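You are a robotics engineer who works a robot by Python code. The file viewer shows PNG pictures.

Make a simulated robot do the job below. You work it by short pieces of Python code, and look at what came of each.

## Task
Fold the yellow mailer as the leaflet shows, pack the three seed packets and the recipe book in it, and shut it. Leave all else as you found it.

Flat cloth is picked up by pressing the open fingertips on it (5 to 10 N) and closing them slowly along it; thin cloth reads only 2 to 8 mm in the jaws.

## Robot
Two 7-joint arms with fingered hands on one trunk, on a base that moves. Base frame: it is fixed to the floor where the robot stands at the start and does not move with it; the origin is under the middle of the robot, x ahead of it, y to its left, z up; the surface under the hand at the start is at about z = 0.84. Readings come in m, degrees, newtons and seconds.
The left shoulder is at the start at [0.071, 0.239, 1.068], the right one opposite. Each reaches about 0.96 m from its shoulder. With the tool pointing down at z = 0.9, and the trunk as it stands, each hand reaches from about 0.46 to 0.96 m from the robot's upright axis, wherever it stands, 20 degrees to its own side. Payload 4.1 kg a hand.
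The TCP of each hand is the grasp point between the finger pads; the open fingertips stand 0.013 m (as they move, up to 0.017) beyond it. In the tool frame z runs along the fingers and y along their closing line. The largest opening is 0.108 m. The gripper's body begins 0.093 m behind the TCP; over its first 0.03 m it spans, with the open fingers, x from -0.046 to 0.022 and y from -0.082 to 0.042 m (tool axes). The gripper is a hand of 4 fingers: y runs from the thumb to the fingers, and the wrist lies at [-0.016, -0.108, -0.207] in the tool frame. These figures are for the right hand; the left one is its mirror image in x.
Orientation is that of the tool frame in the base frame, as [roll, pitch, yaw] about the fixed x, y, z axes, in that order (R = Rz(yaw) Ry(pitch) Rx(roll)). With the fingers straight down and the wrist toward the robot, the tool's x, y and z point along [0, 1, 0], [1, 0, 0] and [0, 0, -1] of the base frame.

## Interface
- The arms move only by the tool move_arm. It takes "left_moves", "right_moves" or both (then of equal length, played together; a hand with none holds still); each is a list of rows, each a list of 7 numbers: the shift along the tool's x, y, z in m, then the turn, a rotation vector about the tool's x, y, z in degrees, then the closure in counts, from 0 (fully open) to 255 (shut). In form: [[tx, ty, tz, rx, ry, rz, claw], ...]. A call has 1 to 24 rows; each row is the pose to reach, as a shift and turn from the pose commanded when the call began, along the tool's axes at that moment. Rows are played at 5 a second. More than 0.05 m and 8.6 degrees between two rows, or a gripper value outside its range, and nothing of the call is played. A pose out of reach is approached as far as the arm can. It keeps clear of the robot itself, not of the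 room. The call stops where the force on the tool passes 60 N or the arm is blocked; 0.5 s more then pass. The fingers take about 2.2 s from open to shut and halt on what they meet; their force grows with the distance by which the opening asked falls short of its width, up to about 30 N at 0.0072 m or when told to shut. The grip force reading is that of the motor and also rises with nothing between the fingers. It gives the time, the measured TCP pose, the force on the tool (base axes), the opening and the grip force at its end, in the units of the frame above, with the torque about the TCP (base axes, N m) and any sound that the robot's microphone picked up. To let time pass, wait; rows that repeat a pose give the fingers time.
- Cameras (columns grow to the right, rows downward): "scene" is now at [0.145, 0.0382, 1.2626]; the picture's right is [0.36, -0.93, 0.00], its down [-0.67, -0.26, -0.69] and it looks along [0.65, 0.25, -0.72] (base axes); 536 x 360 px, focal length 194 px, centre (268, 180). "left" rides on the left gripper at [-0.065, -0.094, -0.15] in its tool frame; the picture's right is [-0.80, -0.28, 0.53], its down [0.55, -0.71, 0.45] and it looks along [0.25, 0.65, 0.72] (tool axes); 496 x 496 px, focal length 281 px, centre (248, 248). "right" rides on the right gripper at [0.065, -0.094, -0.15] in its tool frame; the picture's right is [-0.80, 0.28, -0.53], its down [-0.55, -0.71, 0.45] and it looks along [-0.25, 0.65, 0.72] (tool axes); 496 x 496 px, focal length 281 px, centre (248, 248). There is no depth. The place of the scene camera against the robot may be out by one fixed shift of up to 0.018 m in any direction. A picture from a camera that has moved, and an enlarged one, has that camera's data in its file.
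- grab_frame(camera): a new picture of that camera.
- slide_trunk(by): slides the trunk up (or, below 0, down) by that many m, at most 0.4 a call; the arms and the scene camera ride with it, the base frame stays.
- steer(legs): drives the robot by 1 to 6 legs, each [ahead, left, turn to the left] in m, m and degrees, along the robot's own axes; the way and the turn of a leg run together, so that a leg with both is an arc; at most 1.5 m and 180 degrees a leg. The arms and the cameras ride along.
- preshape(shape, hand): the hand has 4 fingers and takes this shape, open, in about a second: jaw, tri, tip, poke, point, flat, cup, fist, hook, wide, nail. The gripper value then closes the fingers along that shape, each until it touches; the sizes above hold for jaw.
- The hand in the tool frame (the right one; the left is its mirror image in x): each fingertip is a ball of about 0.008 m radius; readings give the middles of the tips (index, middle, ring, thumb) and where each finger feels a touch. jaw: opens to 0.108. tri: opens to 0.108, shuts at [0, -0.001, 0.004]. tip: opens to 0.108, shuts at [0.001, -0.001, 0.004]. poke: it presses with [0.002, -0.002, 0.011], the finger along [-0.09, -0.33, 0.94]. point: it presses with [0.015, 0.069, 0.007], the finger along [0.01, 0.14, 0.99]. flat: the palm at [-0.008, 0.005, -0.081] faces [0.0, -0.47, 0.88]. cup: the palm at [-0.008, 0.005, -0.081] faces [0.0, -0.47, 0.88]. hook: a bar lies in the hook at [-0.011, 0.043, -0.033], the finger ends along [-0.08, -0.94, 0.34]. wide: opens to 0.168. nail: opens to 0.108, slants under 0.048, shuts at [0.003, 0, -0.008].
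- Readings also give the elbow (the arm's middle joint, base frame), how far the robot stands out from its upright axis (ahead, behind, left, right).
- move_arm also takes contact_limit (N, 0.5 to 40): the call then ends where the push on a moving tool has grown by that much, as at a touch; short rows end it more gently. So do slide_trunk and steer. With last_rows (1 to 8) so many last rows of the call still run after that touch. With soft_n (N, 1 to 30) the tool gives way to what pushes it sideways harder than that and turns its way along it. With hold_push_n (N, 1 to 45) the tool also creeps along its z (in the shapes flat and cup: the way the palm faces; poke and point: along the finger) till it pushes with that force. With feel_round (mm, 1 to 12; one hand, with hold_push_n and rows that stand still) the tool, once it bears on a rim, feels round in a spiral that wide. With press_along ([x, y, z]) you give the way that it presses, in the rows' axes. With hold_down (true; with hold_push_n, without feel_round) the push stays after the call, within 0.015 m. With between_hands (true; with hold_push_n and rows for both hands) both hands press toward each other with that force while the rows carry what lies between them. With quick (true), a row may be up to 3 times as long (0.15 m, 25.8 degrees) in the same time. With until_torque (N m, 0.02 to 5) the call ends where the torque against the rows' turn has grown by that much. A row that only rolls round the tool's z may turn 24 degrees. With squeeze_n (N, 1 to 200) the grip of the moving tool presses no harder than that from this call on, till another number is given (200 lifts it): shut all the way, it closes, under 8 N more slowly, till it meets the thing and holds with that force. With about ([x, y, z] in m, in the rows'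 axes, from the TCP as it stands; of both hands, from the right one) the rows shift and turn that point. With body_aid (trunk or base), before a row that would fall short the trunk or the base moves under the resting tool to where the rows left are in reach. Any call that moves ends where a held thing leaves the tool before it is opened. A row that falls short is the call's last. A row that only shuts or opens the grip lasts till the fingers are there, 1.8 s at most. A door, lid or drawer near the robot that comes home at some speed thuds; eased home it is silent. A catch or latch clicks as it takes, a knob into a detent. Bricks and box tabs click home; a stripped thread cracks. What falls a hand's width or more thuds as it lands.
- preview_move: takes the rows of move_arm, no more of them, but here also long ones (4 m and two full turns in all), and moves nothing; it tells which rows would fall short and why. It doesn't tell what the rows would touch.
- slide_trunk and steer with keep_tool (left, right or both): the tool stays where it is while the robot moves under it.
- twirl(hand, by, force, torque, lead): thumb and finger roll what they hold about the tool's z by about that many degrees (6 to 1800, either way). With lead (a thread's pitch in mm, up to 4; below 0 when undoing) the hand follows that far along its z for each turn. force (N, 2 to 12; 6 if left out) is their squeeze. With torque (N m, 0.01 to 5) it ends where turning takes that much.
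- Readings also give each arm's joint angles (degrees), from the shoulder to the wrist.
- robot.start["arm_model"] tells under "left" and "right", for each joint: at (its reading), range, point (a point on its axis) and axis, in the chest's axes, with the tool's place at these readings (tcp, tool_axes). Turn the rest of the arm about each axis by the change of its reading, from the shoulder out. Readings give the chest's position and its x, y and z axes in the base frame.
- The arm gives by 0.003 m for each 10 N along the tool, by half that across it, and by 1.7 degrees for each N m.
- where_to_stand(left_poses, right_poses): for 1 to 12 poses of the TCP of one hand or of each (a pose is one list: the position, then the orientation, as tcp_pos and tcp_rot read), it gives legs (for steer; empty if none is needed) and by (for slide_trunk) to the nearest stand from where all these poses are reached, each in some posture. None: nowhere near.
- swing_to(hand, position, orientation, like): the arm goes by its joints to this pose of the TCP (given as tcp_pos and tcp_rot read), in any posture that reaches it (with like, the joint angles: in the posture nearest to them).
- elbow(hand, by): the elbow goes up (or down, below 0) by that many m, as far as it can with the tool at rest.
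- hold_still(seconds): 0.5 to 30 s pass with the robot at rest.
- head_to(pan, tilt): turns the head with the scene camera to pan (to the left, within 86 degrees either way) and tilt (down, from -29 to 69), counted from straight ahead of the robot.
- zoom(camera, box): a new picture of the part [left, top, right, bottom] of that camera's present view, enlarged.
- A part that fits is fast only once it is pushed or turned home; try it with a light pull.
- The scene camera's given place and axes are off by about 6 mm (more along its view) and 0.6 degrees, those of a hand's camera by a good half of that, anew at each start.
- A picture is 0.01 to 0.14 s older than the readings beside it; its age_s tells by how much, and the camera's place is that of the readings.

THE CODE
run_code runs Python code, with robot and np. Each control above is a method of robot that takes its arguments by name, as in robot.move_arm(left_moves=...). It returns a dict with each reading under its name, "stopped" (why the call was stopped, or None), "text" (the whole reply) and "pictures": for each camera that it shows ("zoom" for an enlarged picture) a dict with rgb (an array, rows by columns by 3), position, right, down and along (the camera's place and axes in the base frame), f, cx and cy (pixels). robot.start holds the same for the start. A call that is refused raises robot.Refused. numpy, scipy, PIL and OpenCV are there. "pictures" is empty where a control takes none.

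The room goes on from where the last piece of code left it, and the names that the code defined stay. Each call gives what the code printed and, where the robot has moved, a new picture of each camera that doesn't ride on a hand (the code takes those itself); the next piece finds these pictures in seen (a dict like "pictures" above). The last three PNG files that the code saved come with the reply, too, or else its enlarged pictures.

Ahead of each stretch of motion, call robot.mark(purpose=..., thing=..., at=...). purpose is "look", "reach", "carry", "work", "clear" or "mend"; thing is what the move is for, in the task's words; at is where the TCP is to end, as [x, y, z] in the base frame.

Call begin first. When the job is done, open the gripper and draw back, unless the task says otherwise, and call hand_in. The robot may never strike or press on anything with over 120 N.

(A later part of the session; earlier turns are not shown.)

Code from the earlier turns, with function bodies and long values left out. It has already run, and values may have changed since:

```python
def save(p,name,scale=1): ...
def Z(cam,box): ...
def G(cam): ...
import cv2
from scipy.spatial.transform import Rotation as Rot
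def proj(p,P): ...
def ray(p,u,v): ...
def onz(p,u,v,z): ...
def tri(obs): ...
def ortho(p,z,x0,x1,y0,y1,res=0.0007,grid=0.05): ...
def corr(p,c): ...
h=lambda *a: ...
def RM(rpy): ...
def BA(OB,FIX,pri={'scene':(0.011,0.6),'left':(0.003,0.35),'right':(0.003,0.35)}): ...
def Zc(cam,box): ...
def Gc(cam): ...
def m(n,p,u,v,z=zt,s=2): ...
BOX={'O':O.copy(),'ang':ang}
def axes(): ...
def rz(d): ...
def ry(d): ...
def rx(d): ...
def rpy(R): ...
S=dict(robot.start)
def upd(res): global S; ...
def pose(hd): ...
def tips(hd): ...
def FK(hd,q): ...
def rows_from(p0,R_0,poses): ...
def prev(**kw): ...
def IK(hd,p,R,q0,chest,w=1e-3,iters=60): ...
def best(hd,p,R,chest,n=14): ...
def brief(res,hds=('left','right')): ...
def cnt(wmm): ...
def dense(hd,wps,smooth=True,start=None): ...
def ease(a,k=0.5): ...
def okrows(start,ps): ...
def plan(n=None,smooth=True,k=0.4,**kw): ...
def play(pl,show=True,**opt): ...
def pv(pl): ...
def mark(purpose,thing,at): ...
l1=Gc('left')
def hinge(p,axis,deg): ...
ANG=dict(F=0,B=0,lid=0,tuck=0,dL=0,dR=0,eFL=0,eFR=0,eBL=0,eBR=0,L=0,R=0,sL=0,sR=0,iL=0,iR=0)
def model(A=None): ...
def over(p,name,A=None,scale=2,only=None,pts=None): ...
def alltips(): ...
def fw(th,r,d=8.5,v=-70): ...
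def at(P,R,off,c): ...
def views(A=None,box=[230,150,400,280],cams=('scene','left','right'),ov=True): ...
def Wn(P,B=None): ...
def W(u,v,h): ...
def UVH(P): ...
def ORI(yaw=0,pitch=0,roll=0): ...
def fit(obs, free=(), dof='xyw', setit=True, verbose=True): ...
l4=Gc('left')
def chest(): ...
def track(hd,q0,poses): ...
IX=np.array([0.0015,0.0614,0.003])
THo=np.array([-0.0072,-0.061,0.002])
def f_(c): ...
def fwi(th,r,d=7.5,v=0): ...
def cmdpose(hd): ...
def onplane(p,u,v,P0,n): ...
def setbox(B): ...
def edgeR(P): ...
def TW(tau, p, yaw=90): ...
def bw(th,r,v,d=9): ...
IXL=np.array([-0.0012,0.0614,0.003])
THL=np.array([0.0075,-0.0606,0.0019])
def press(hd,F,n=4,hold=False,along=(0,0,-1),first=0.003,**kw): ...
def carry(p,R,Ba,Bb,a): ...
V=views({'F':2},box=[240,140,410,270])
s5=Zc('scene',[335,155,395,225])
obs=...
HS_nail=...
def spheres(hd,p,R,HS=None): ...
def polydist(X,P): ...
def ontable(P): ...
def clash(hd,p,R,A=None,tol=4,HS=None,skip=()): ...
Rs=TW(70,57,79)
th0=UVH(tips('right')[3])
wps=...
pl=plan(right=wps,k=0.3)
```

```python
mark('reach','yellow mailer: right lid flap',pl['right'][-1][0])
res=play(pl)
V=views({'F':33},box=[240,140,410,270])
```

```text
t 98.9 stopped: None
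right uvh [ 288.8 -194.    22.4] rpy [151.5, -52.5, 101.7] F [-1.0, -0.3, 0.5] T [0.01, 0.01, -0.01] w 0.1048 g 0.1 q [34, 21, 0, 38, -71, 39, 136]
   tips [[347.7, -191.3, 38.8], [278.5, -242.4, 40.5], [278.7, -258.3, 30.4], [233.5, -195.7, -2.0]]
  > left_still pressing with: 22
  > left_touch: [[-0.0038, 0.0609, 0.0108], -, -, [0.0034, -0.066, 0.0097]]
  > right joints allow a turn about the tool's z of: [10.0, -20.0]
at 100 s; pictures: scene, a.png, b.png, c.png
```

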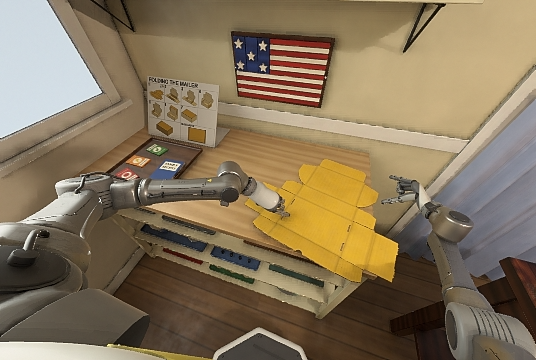

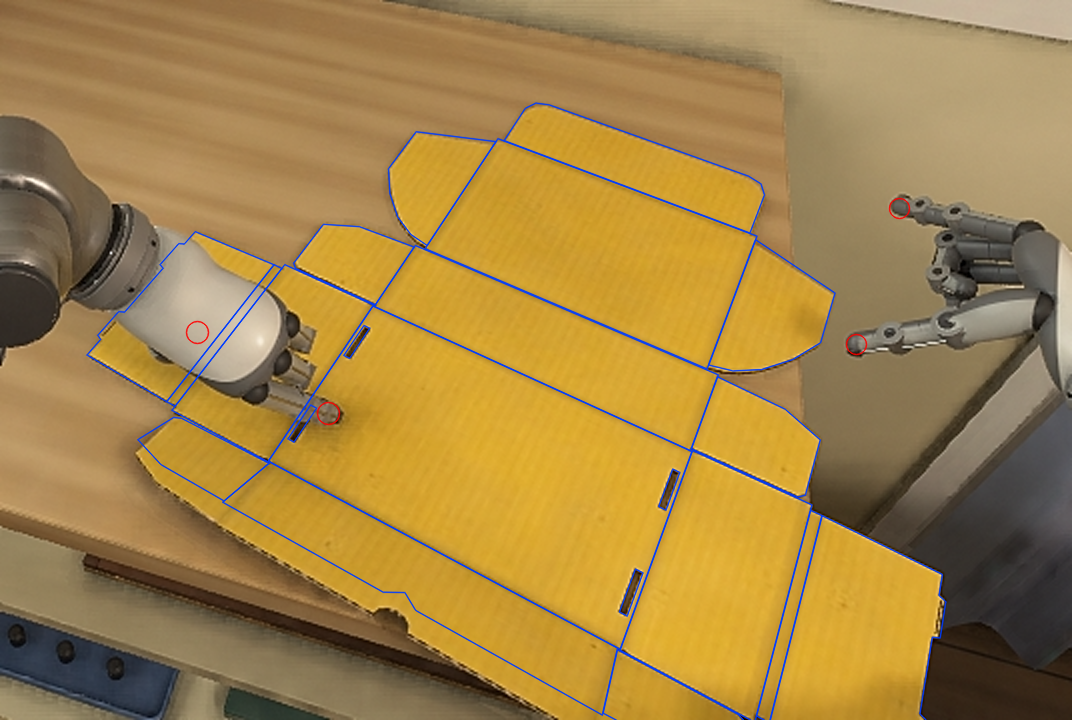

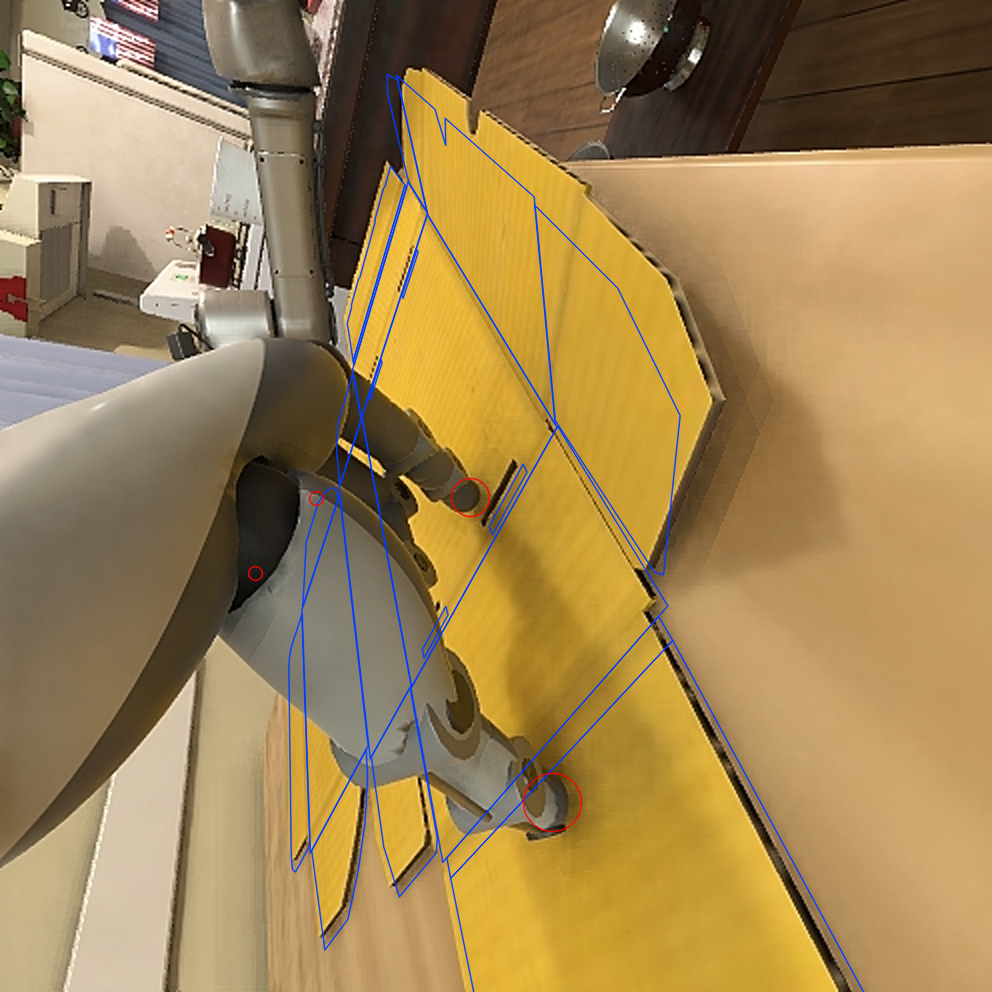

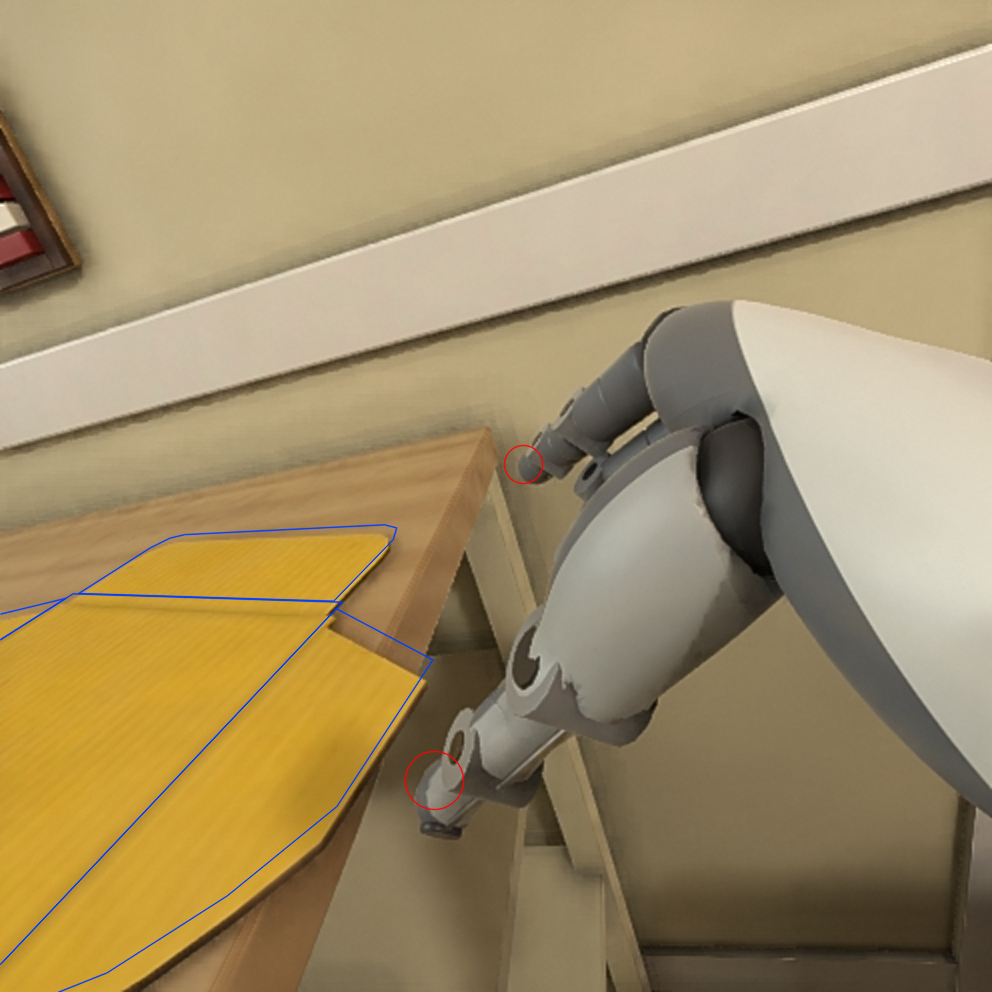

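```python
ANG['F']=15
def pol(th,r,v): 
    t=np.radians(th); return W(78+r*np.cos(t),v,r*np.sin(t))
Rs=pose('right')[1]
wps=[at(W(236,-187,-10),Rs,THo,0),at(W(238,-177,-14),Rs,THo,0),at(W(239,-168,-14),Rs,THo,0),at(W(239,-167,-4),Rs,THo,0),at(W(238,-161,10),Rs,THo,0),at(W(236,-151,28),Rs,THo,0),
at(pol(20,158,-144),TW(69,59,80),THo,0),at(pol(30,157,-140),TW(68,61,81),THo,0),at(pol(40,154,-137),TW(66,63,83),THo,0),at(pol(48,150,-134),TW(64,64,84),THo,0)]
print(okrows(pose('right'),wps)); pl={'right':wps}; 
wps2=[at(pol(56,138,-124),TW(62,66,86),THo,0),at(pol(63,118,-110),TW(60,68,88),THo,0),at(pol(67,95,-99),TW(58,69,90),THo,0),at(pol(70,75,-95),TW(56,70,91),THo,0)]+[at(bw(th,62,-92,10),TW(54,70,92),THo,0) for th in (84,96,108,119,128,134)]
print(prev(right=wps+wps2))
for (p,R,c),th in zip(wps2[3:],(76,84,96,108,119,128,134)): print(th,clash('right',p,R,{'B':th}))
```

```text
True
every row is in reach
right fingertips at the last pose, as now bent (base frame): [[0.685, -0.1, 0.965], [0.629, -0.158, 0.941], [0.634, -0.172, 0.929], [0.587, -0.112, 0.893]]
76 ['thtip/B 0', 'thtip/lid 0', 'thIP/lid 1', 'thIP/dR -1', 'thMCP/dR -3', 'thbase/dR -9', 'thCMC/dR 1']
84 ['thtip/B 2', 'thIP/B 2', 'thIP/lid 3', 'thIP/dR 3', 'thIP/eBR 3', 'thMCP/dR 3', 'thbase/dR 0']
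96 ['thtip/B 2']
108 ['thtip/B 2']
119 ['thtip/B 1']
128 ['thtip/B 1']
134 ['thtip/B 1']
at 102 s; pictures: scene
```

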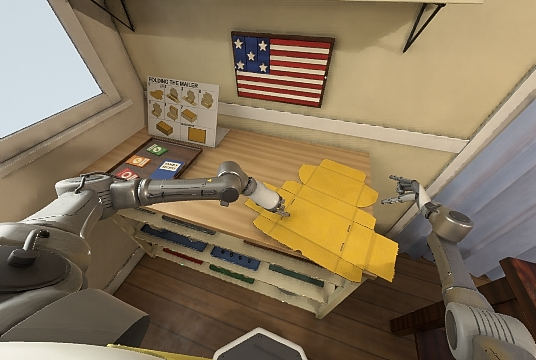

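```python
mark('work','yellow mailer: raise the back wall and lid',wps[-1][0])
res=play(pl); brief(res,('left',))
V=views({'B':30,'lid':18,'dR':35},box=[240,140,410,270])
```

```text
t 105.7 stopped: None
right uvh [ 230.3 -125.6  142.4] rpy [138.6, -53.8, 120.3] F [0.4, 0.0, 0.3] T [0.02, 0.01, -0.01] w 0.1045 g 0.1 q [28, 24, -4, 65, -78, 39, 156]
   tips [[286.3, -116.4, 165.2], [225.6, -176.5, 155.1], [229.0, -191.1, 143.9], [176.6, -133.0, 112.1]]
  > left_still pressing with: 22
  > left_touch: [[-0.005, 0.061, 0.0107], -, -, [0.0034, -0.066, 0.0085]]
  > right joints allow a turn about the tool's z of: [10.0, -60.0]
t 105.7 stopped: None
left uvh [-28.7 155.    9.1] rpy [177.0, -30.8, -13.2] F [-1.7, 2.1, 23.0] T [-0.19, -0.08, 0.12] w 0.0947 g 0.1 q [33, 56, -56, 116, 70, -37, -60]
   tips [[-30.2, 100.8, 8.2], [-46.1, 162.5, 57.4], [-35.5, 167.4, 74.0], [-18.3, 213.8, 7.9]]
  > left_still pressing with: 22
  > left_touch: [[-0.005, 0.061, 0.0107], -, -, [0.0034, -0.066, 0.0085]]
  > right joints allow a turn about the tool's z of: [10.0, -60.0]
at 107 s; pictures: scene, a.png, b.png, c.png
```

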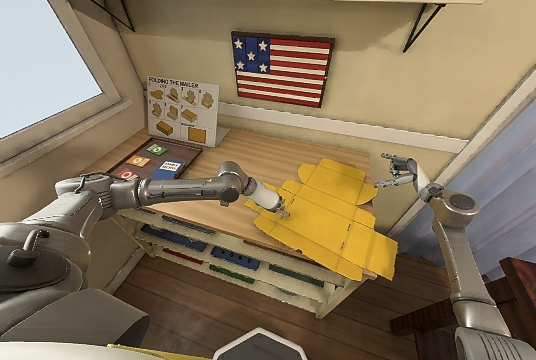

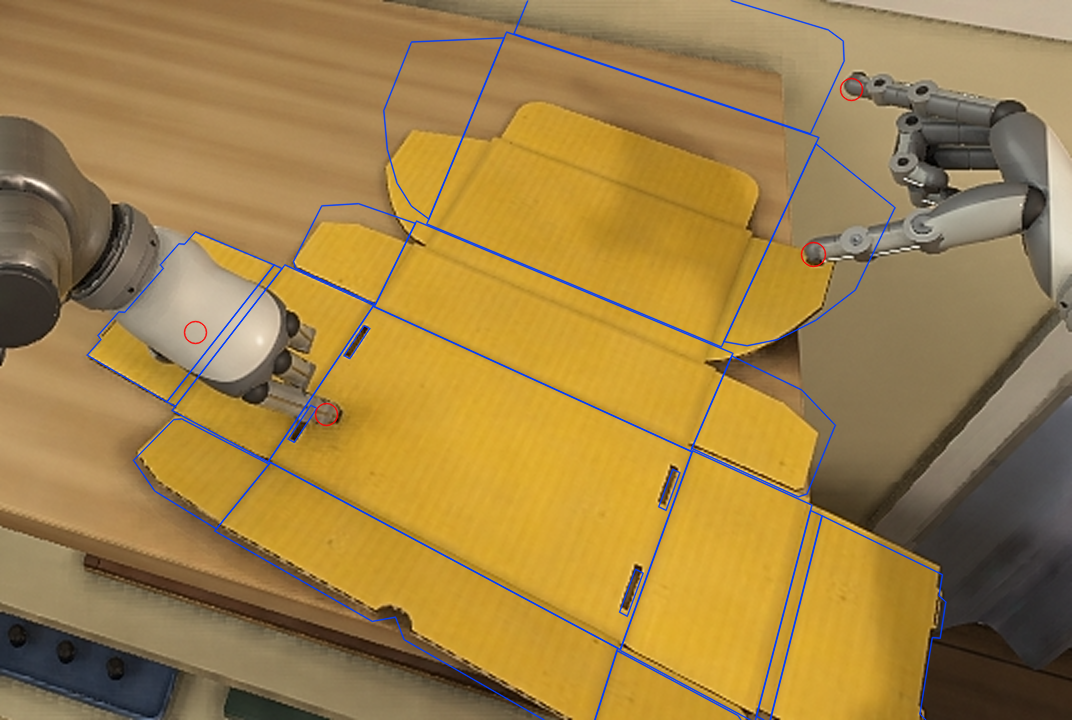

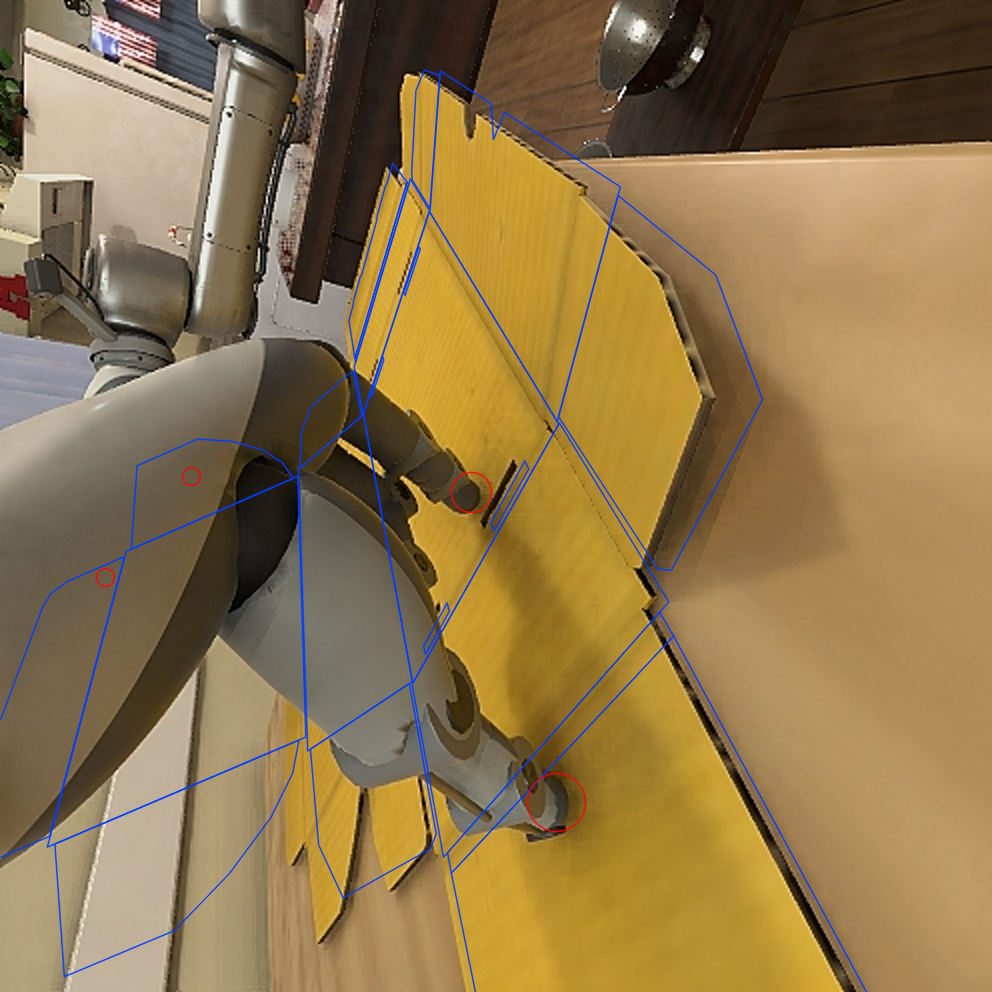

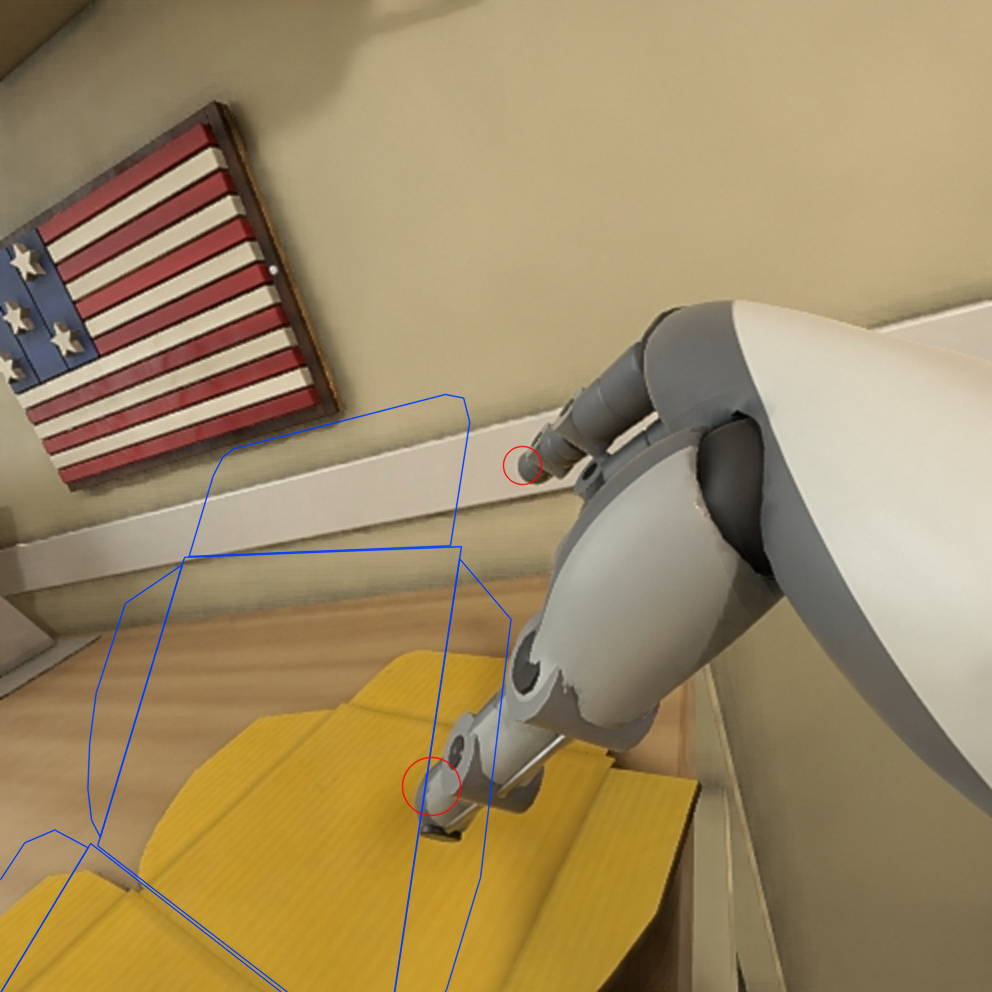

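```python
sc,lc=V['scene'],V['left']
s5=Zc('scene',[335,155,395,225]); s6=Zc('scene',[250,165,320,235]); save(s5,'a.png',2); save(s6,'b.png',2)
ANG.update(F=22,dR=18)
obs=[(sc,492,141,'lid',2),(sc,753,230,'lid',1),(sc,412,130,'dL',5),(sc,386,171,'dL',4),(sc,321,222,'eBL',3),(sc,90,356,'iL',1),(sc,691,446,'base',1),(sc,817,435,'eBR',3),(sc,939,567,'iR',10),(sc,621,647,'base',0),(sc,139,451,'eFL',3),(lc,714,397,'eFL',3),(lc,587,186,'F',5),(sc,828,305,'dR',4)]
fit(obs,free=('F','dR'),dof='xyw')
print(edgeR(W(260,-109,0)),edgeR(W(215,-109,0)),edgeR(W(138,-117,0)))
```

```text
O [ 0.5667 -0.0125  0.8415] rpy [  0.      0.    -10.591] {'F': np.float64(23.7), 'dR': np.float64(29.4)} res [ 5.  2.  1.  3.  2.  3.  2.  2.  3.  3.  2.  8. 10.  4.]
43.27818287270946 53.22106264634327 62.42630083937375
at 109 s; pictures: a.png, b.png
```

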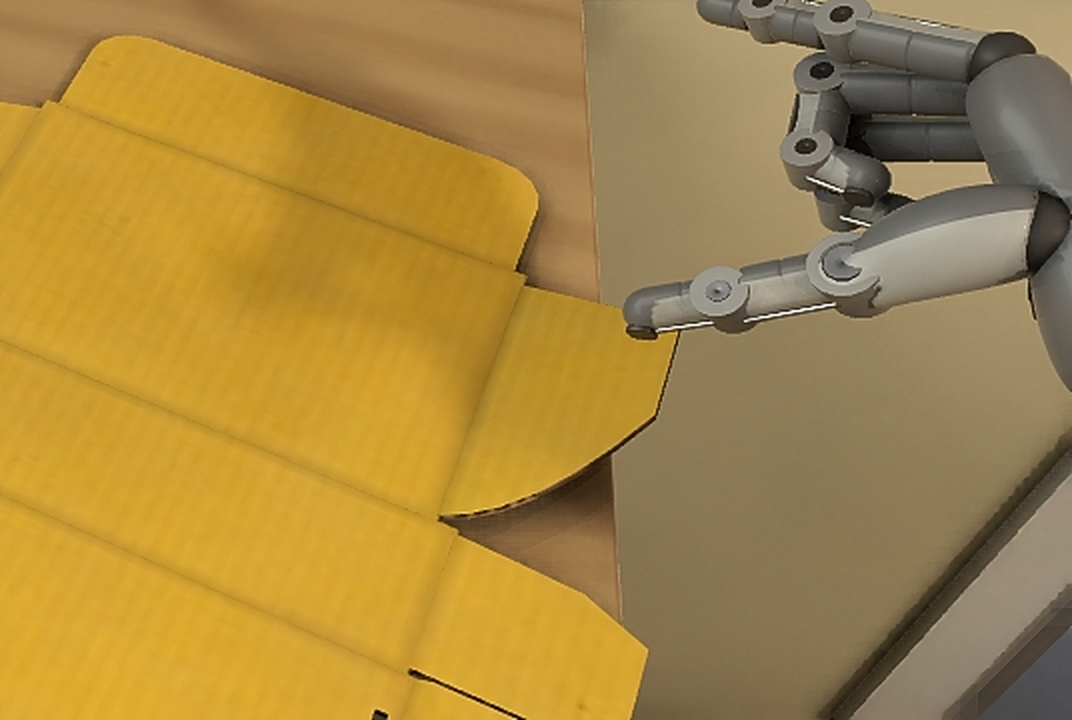

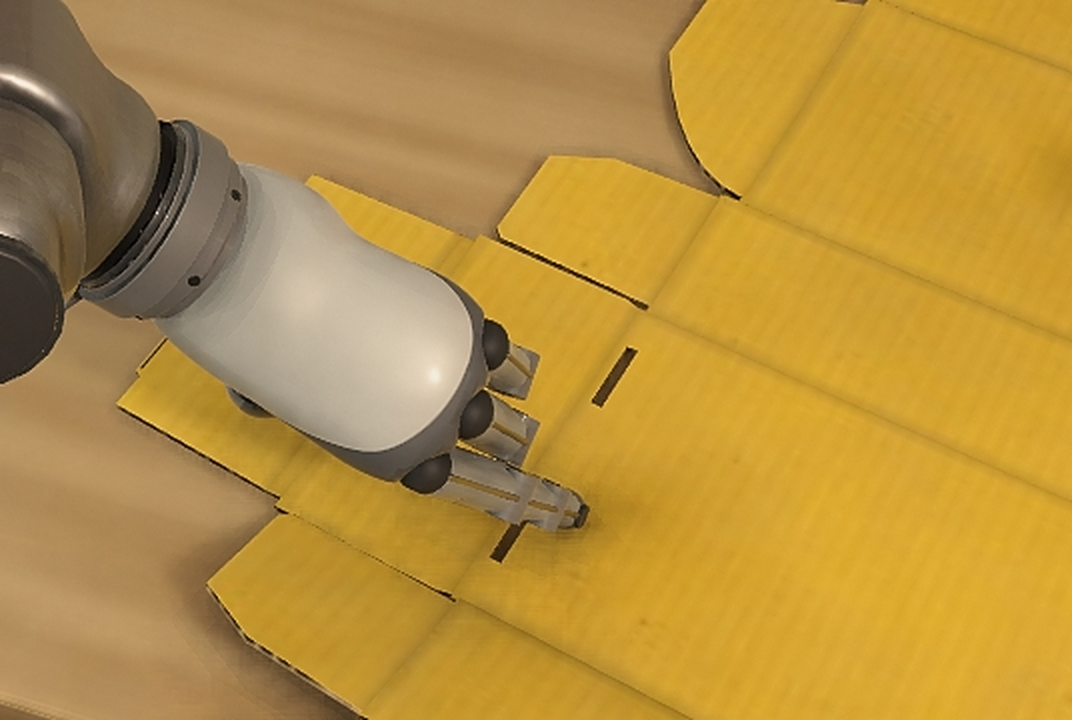

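```python
Bcur=dict(BOX); BN={'O':BOX['O']+np.array([-0.004,-0.074,0]),'R':BOX['R'].copy()}
setbox(BN); ANG['dR']=30
print(edgeR(W(255,-109,0)))
def backpath():
    R1=TW(66,80,70)
    pre=[at(W(255,-200,-8),R1,THo,0)]
    go_=[at(W(255,-165,-20),R1,THo,0),at(W(255,-130,-20),R1,THo,0),at(W(255,-97,-18),R1,THo,0),at(W(255,-96,-4),R1,THo,0),
     at(pol(8,176,-96),R1,THo,0),at(pol(18,174,-96),TW(65,79,71),THo,0),at(pol(29,168,-96),TW(63,78,73),THo,0),at(pol(39,156,-96),TW(61,77,78),THo,0),at(pol(48,138,-96),TW(58,75,82),THo,0)]
    g2=[at(pol(56,115,-96),TW(56,73,87),THo,0),at(pol(63,92,-95),TW(54,72,90),THo,0),at(pol(69,72,-94),TW(52,71,92),THo,0)]+[at(bw(th,62,-92,10),TW(50,70,93),THo,0) for th in (87,98,109,119,128,134)]
    return pre,go_,g2
pre,go_,g2=backpath()
for dz in (0,-0.08,-0.12):
    q=np.array(S['right_joint angles']); o=[]
    for p,R,c in pre+go_+g2:
        q,e,el,mg=IK('right',p,R,q,chest()+[0,0,dz]); o.append((round(float(e),3),int(q[3]),int(q[6])))
    print(dz,o[0],o[3],o[6],o[9],o[12],o[-1])
for p,R,c in pre+go_[:3]: print(np.round(UVH(p+R@THo)),np.round(UVH(p+R@IX)),clash('right',p,R))
for p,R,c in go_[3:]: print(np.round(UVH(p+R@THo)),np.round(UVH(p+R@IX)))
for (p,R,c),th in zip(g2[2:],(76,87,98,109,119,128,134)): print(th,clash('right',p,R,{'B':th}))
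setbox(Bcur)
```

```text
-29.465852707997897
0 (0.018, 9, 103) (0.007, 21, 82) (0.0, 58, 61) (0.0, 80, 54) (0.0, 83, 53) (0.0, 93, 43)
-0.08 (0.0, 23, 120) (0.0, 29, 117) (0.0, 49, 137) (0.0, 65, 147) (0.0, 69, 140) (0.0, 80, 140)
-0.12 (0.0, 35, 130) (0.0, 39, 128) (0.0, 54, 146) (0.0, 69, 154) (0.0, 74, 146) (0.0, 85, 146)
[ 255. -200.   -8.] [ 361. -227.   49.] []
[ 255. -165.  -20.] [ 361. -192.   37.] []
[ 255. -130.  -20.] [ 361. -157.   37.] []
[255. -97. -18.] [ 361. -124.   39.] ['thbase/dR 3']
[255. -96.  -4.] [ 361. -123.   53.]
[252. -96.  24.] [ 358. -123.   81.]
[243. -96.  54.] [ 349. -119.  112.]
[225. -96.  81.] [ 330. -113.  143.]
[199. -96.  98.] [ 303. -102.  163.]
[170. -96. 103.] [271. -90. 172.]
76 ['thtip/B 1', 'thtip/lid 1', 'thIP/B 3', 'thIP/lid 1', 'thIP/dR 1']
87 ['thtip/B 2', 'thIP/B 3', 'thIP/lid 3', 'thIP/eBR 3']
98 ['thtip/B 2']
109 ['thtip/B 2']
119 ['thtip/B 1']
128 ['thtip/B 1']
134 ['thtip/B 1']
at 109 s; pictures: none, as the robot has not moved
```

```python
mark('mend','yellow mailer: slide it until the lid overhangs',pose('left')[0]+[-0.004,-0.075,0])
res=upd(robot.slide_trunk(by=-0.10,keep_tool='both')); brief(res)
p,R=pose('left'); a=R.T@np.array([0,0,-1.]); d=R.T@np.array([-0.004,-0.075,0.0]); up=R.T@np.array([0,0,0.0035])
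rows=[[*map(float,up),0,0,0,0]]*2+[[*map(float,up+d*ease((i+1)/6,0.8)),0,0,0,0] for i in range(6)]
res=upd(robot.move_arm(left_moves=rows,hold_push_n=5,press_along=[float(x) for x in a])); setbox(BN); brief(res,('left',))
V=views(box=[250,130,420,260])
```

```text
t 111.7 stopped: None
left uvh [-29.1 155.    9.1] rpy [177.0, -30.9, -13.3] F [-0.2, 0.4, 20.9] T [-0.18, -0.06, 0.12] w 0.0951 g 0.1 q [39, 62, -51, 125, 75, -43, -53]
   tips [[-30.0, 100.8, 7.2], [-46.5, 162.6, 57.3], [-35.8, 167.4, 74.0], [-17.9, 213.6, 7.9]]
right uvh [ 227.2 -128.4  142.6] rpy [138.6, -53.8, 120.3] F [0.2, 0.2, -0.8] T [0.01, 0.0, -0.03] w 0.1045 g 0.0 q [34, 41, -22, 75, -71, 27, 174]
   tips [[283.3, -119.9, 165.4], [221.9, -179.2, 155.3], [225.2, -193.9, 144.1], [173.3, -135.9, 111.0]]
  > left_still pressing with: 22
  > left_touch: [[-0.0037, 0.0601, 0.0111], -, -, [0.0036, -0.0672, 0.0096]]
t 113.8 stopped: None
left uvh [-28.7 153.9  11.7] rpy [177.2, -30.1, -13.5] F [0.9, 1.0, 2.8] T [-0.14, 0.02, -0.03] w 0.1004 g 0.2 q [42, 52, -54, 126, 63, -48, -41]
   tips [[-31.8, 99.7, 9.5], [-45.4, 161.5, 60.2], [-34.5, 166.2, 76.7], [-17.4, 214.5, 10.6]]
  > left_touch: [[-0.0053, 0.059, 0.0117], -, -, -]
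  > left joints allow a turn about the tool's z of: [230.0, -110.0]
at 115 s; pictures: scene, a.png, b.png, c.png
```

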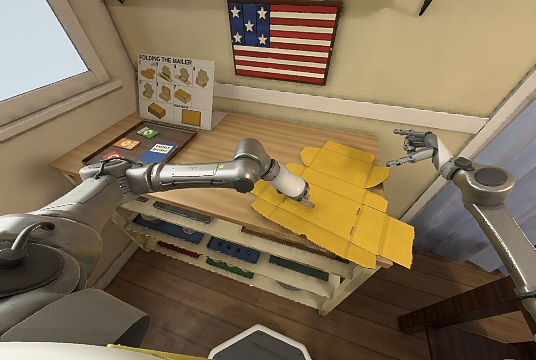

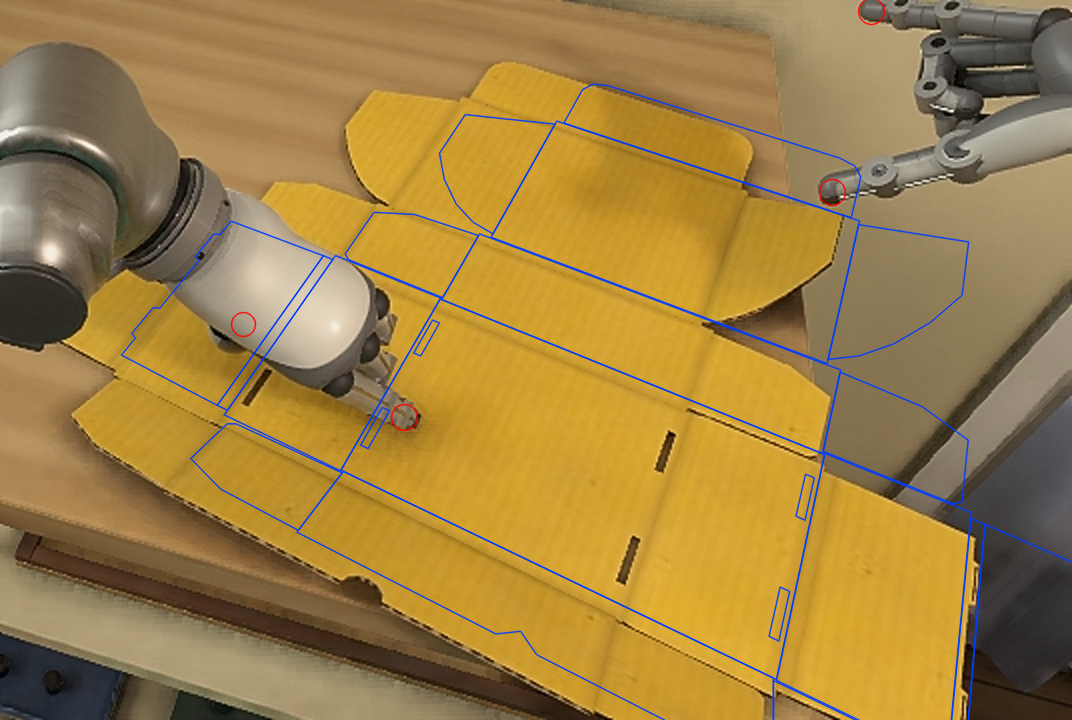

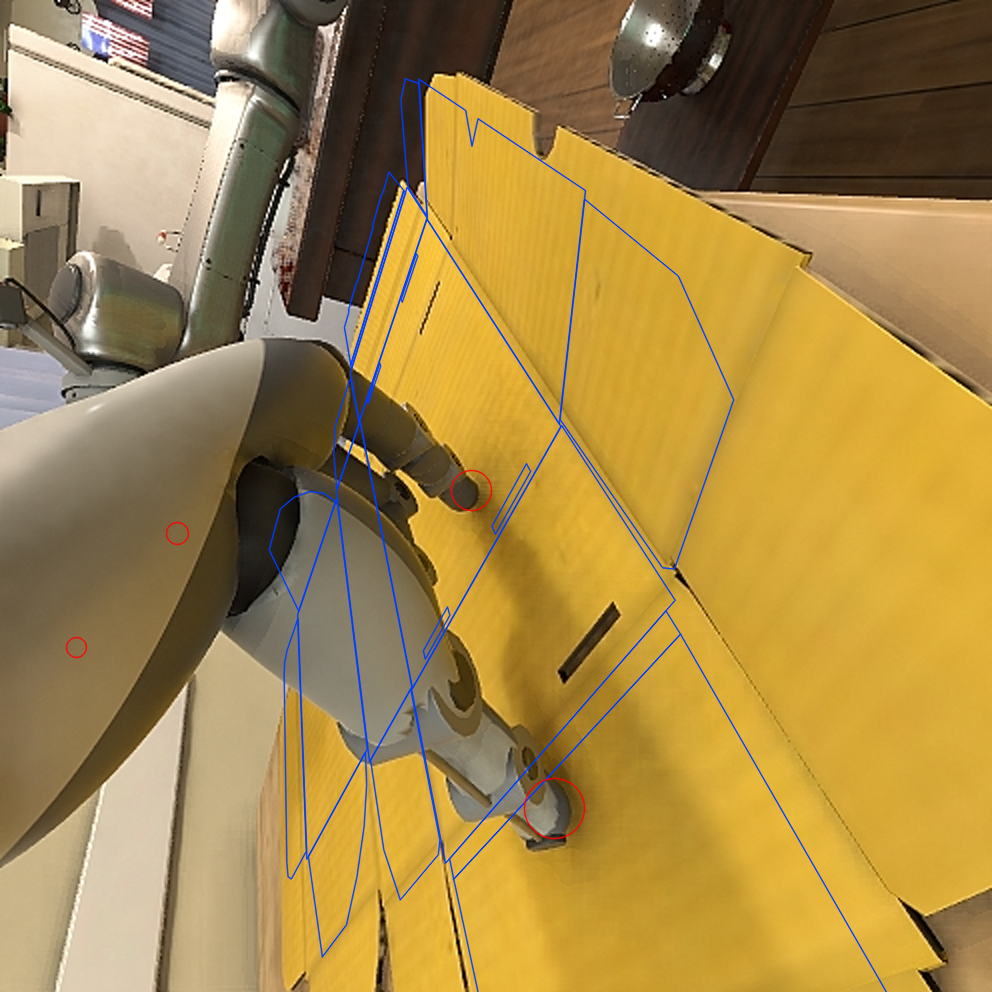

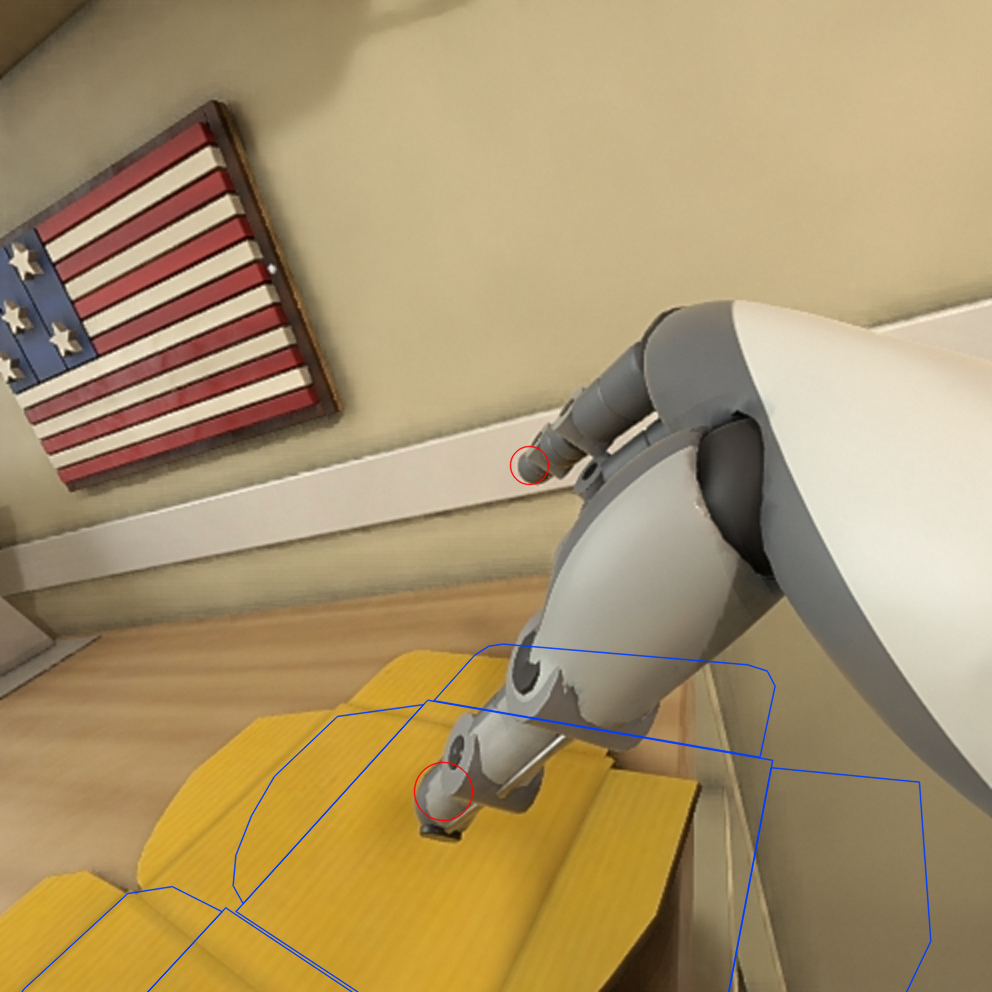

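```python
setbox(Bcur); print(UVH(alltips()))
p,R=pose('left'); ixp=p+R@IXL; RU=ORI(-90,0.6,0)
ixt=W(*UVH(ixp)[:2],6.0)
pl=plan(left=[at(ixt,RU,IXL,0)],n=5)
a=R.T@np.array([0,0,-1.])
rows=rows_from(p,R,pl['left']); rows+= [rows[-1]]*2
mark('mend','yellow mailer: set both pads on the floor',pl['left'][-1][0])
res=upd(robot.move_arm(left_moves=rows,hold_push_n=7,press_along=[float(x) for x in a])); brief(res,('left',)); print(S['left_fingertips'])
```

```text
[[ -22.0918   26.181     9.4864]
 [  -7.7303  141.0746   10.5545]
 [ 285.1337 -120.6464  165.6065]
 [ 175.0123 -136.8786  111.4137]]
t 117.1 stopped: None
left uvh [-18.9  79.8  11.2] rpy [179.0, -0.1, -10.5] F [3.8, -0.2, 10.6] T [-0.32, 0.0, 0.14] w 0.1026 g 0.2 q [55, 47, -55, 109, 94, -66, -37]
   tips [[-20.3, 24.5, 7.0], [-9.5, 84.9, 61.9], [8.0, 89.8, 71.1], [-10.7, 141.4, 7.4]]
  > left_mean force: [3.87, -0.98, 10.17]
  > left_touch: [[-0.0028, 0.0592, 0.011], -, -, [0.0072, -0.0617, 0.0091]]
  > right_mean force: [0.08, 0.28, -0.09]
  > left joints allow a turn about the tool's z of: [160.0, -120.0]
[[-0.0015, 0.0552, 0.0052], [0.0095, -0.0042, -0.0508], [0.027, -0.009, -0.06], [0.0083, -0.0617, 0.0027]]
at 117 s; pictures: scene
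```

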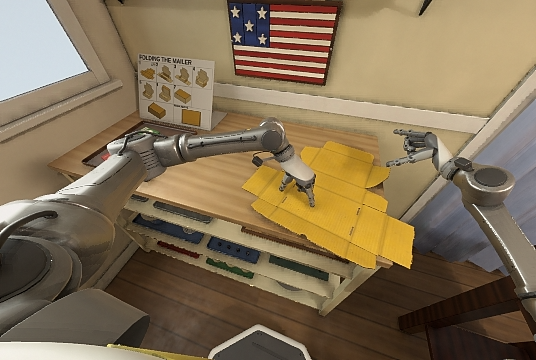

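```python
p,R=pose('left'); thp=p+R@THL
R2=Rot.from_rotvec(R[:,0]*np.radians(-1.8)).as_matrix()@R
if (R2@(IXL-THL))[2]<(R@(IXL-THL))[2]: R2=Rot.from_rotvec(R[:,0]*np.radians(1.8)).as_matrix()@R
p2=thp-R2@THL; d=np.array([-0.004,-0.076,0.0])
ps=[(p2,R2,0)]*2+[(p2+d*ease((i+1)/7,0.8),R2,0) for i in range(7)]
a=R.T@np.array([0,0,-1.])
mark('mend','yellow mailer: slide it until the lid overhangs',ps[-1][0])
res=upd(robot.move_arm(left_moves=rows_from(p,R,ps),hold_push_n=8,press_along=[float(x) for x in a])); setbox(BN); brief(res,('left',))
V=views(box=[250,130,450,280],cams=('scene','left'))
```

```text
t 119.4 stopped: None
left uvh [-19.1  79.4  10.4] rpy [178.7, -0.1, -10.6] F [0.4, 2.1, 7.5] T [0.49, -0.16, 0.02] w 0.1041 g 0.0 q [58, 38, -58, 107, 88, -64, -30]
   tips [[-19.4, 18.4, 8.5], [-9.7, 84.8, 61.1], [7.8, 89.8, 70.2], [-11.6, 141.7, 7.7]]
  > left_touch: [-, -, -, [0.0063, -0.0658, 0.0081]]
  > left joints allow a turn about the tool's z of: [160.0, -120.0]
at 119 s; pictures: scene, a.png, b.png
```

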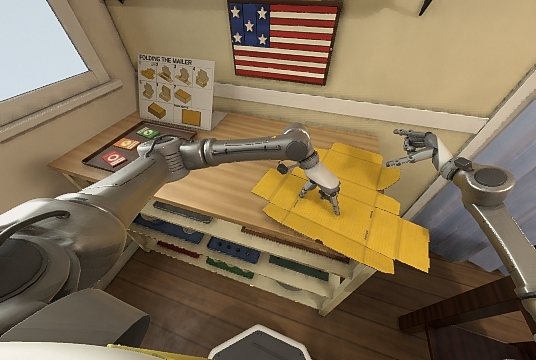

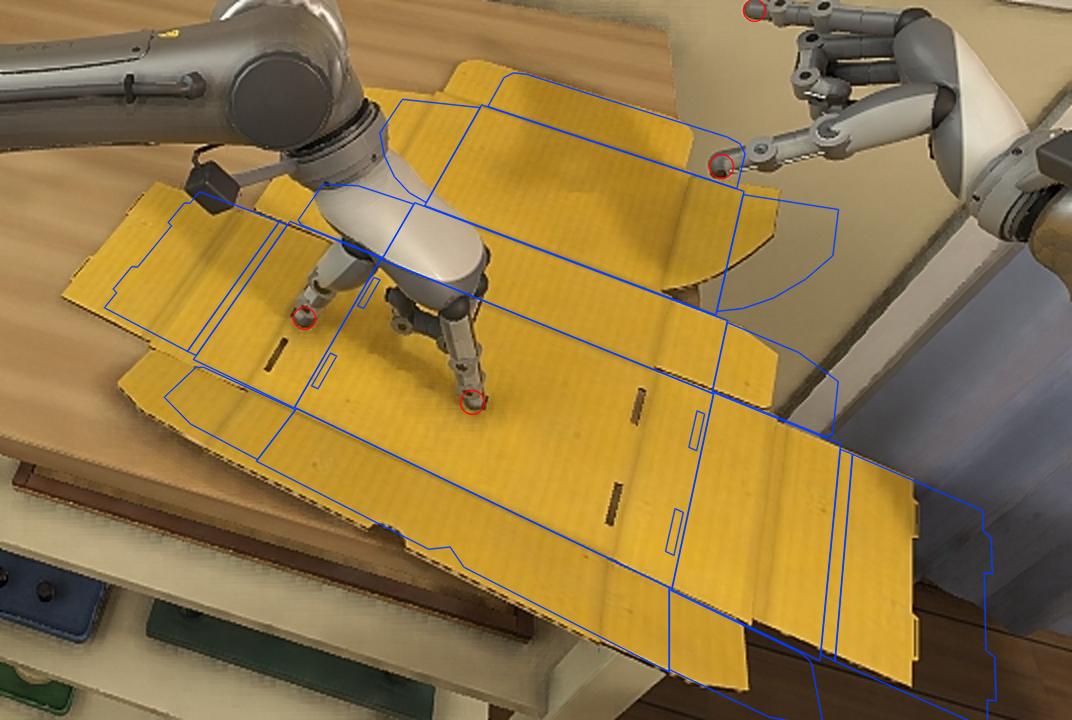

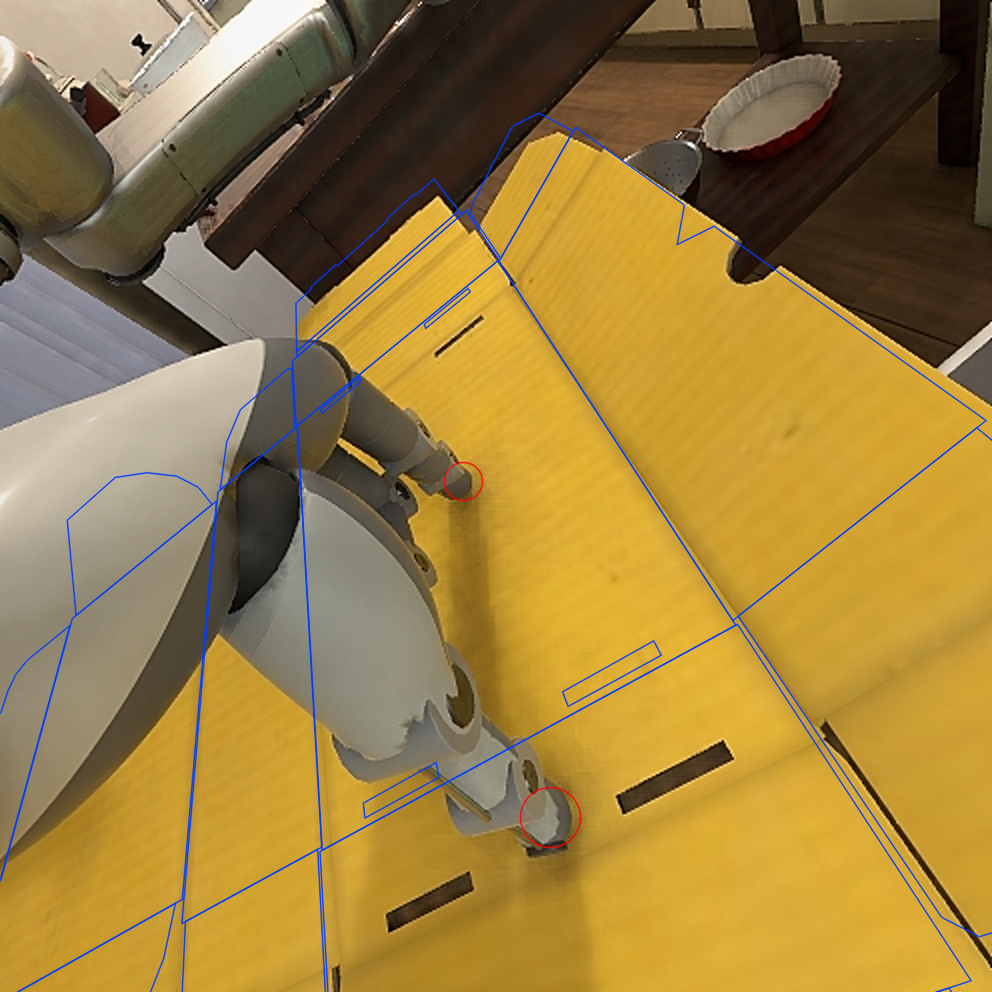

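```python
p,R=pose('left'); thp=p+R@THL
R2=Rot.from_rotvec(R[:,0]*np.radians(0.7)).as_matrix()@R
if (R2@(IXL-THL))[2]>(R@(IXL-THL))[2]: R2=Rot.from_rotvec(R[:,0]*np.radians(-0.7)).as_matrix()@R
p2=thp-R2@THL+[0,0,0.0008]; d=np.array([0.0,-0.044,0.0])
ps=[(p2,R2,0)]*2+[(p2+d*ease((i+1)/6,0.8),R2,0) for i in range(6)]
a=R.T@np.array([0,0,-1.])
mark('mend','yellow mailer: slide it until the lid overhangs',ps[-1][0])
res=upd(robot.move_arm(left_moves=rows_from(p,R,ps),hold_push_n=4,press_along=[float(x) for x in a])); brief(res,('left',))
V=views(box=[250,130,450,280],cams=('scene','left'))
```

```text
t 121.4 stopped: None
left uvh [-11.7  34.4  11. ] rpy [179.0, 0.1, -10.4] F [-0.5, 1.4, 4.2] T [0.27, -0.05, 0.04] w 0.1012 g 0.1 q [60, 32, -60, 104, 85, -64, -26]
   tips [[-12.1, -25.3, 7.9], [-2.1, 39.5, 61.7], [15.4, 44.5, 70.8], [-4.8, 95.9, 8.3]]
  > left_touch: [[-0.0003, 0.0604, 0.0106], -, -, [0.006, -0.0646, 0.0084]]
  > left joints allow a turn about the tool's z of: [160.0, -120.0]
at 122 s; pictures: scene, a.png, b.png
```

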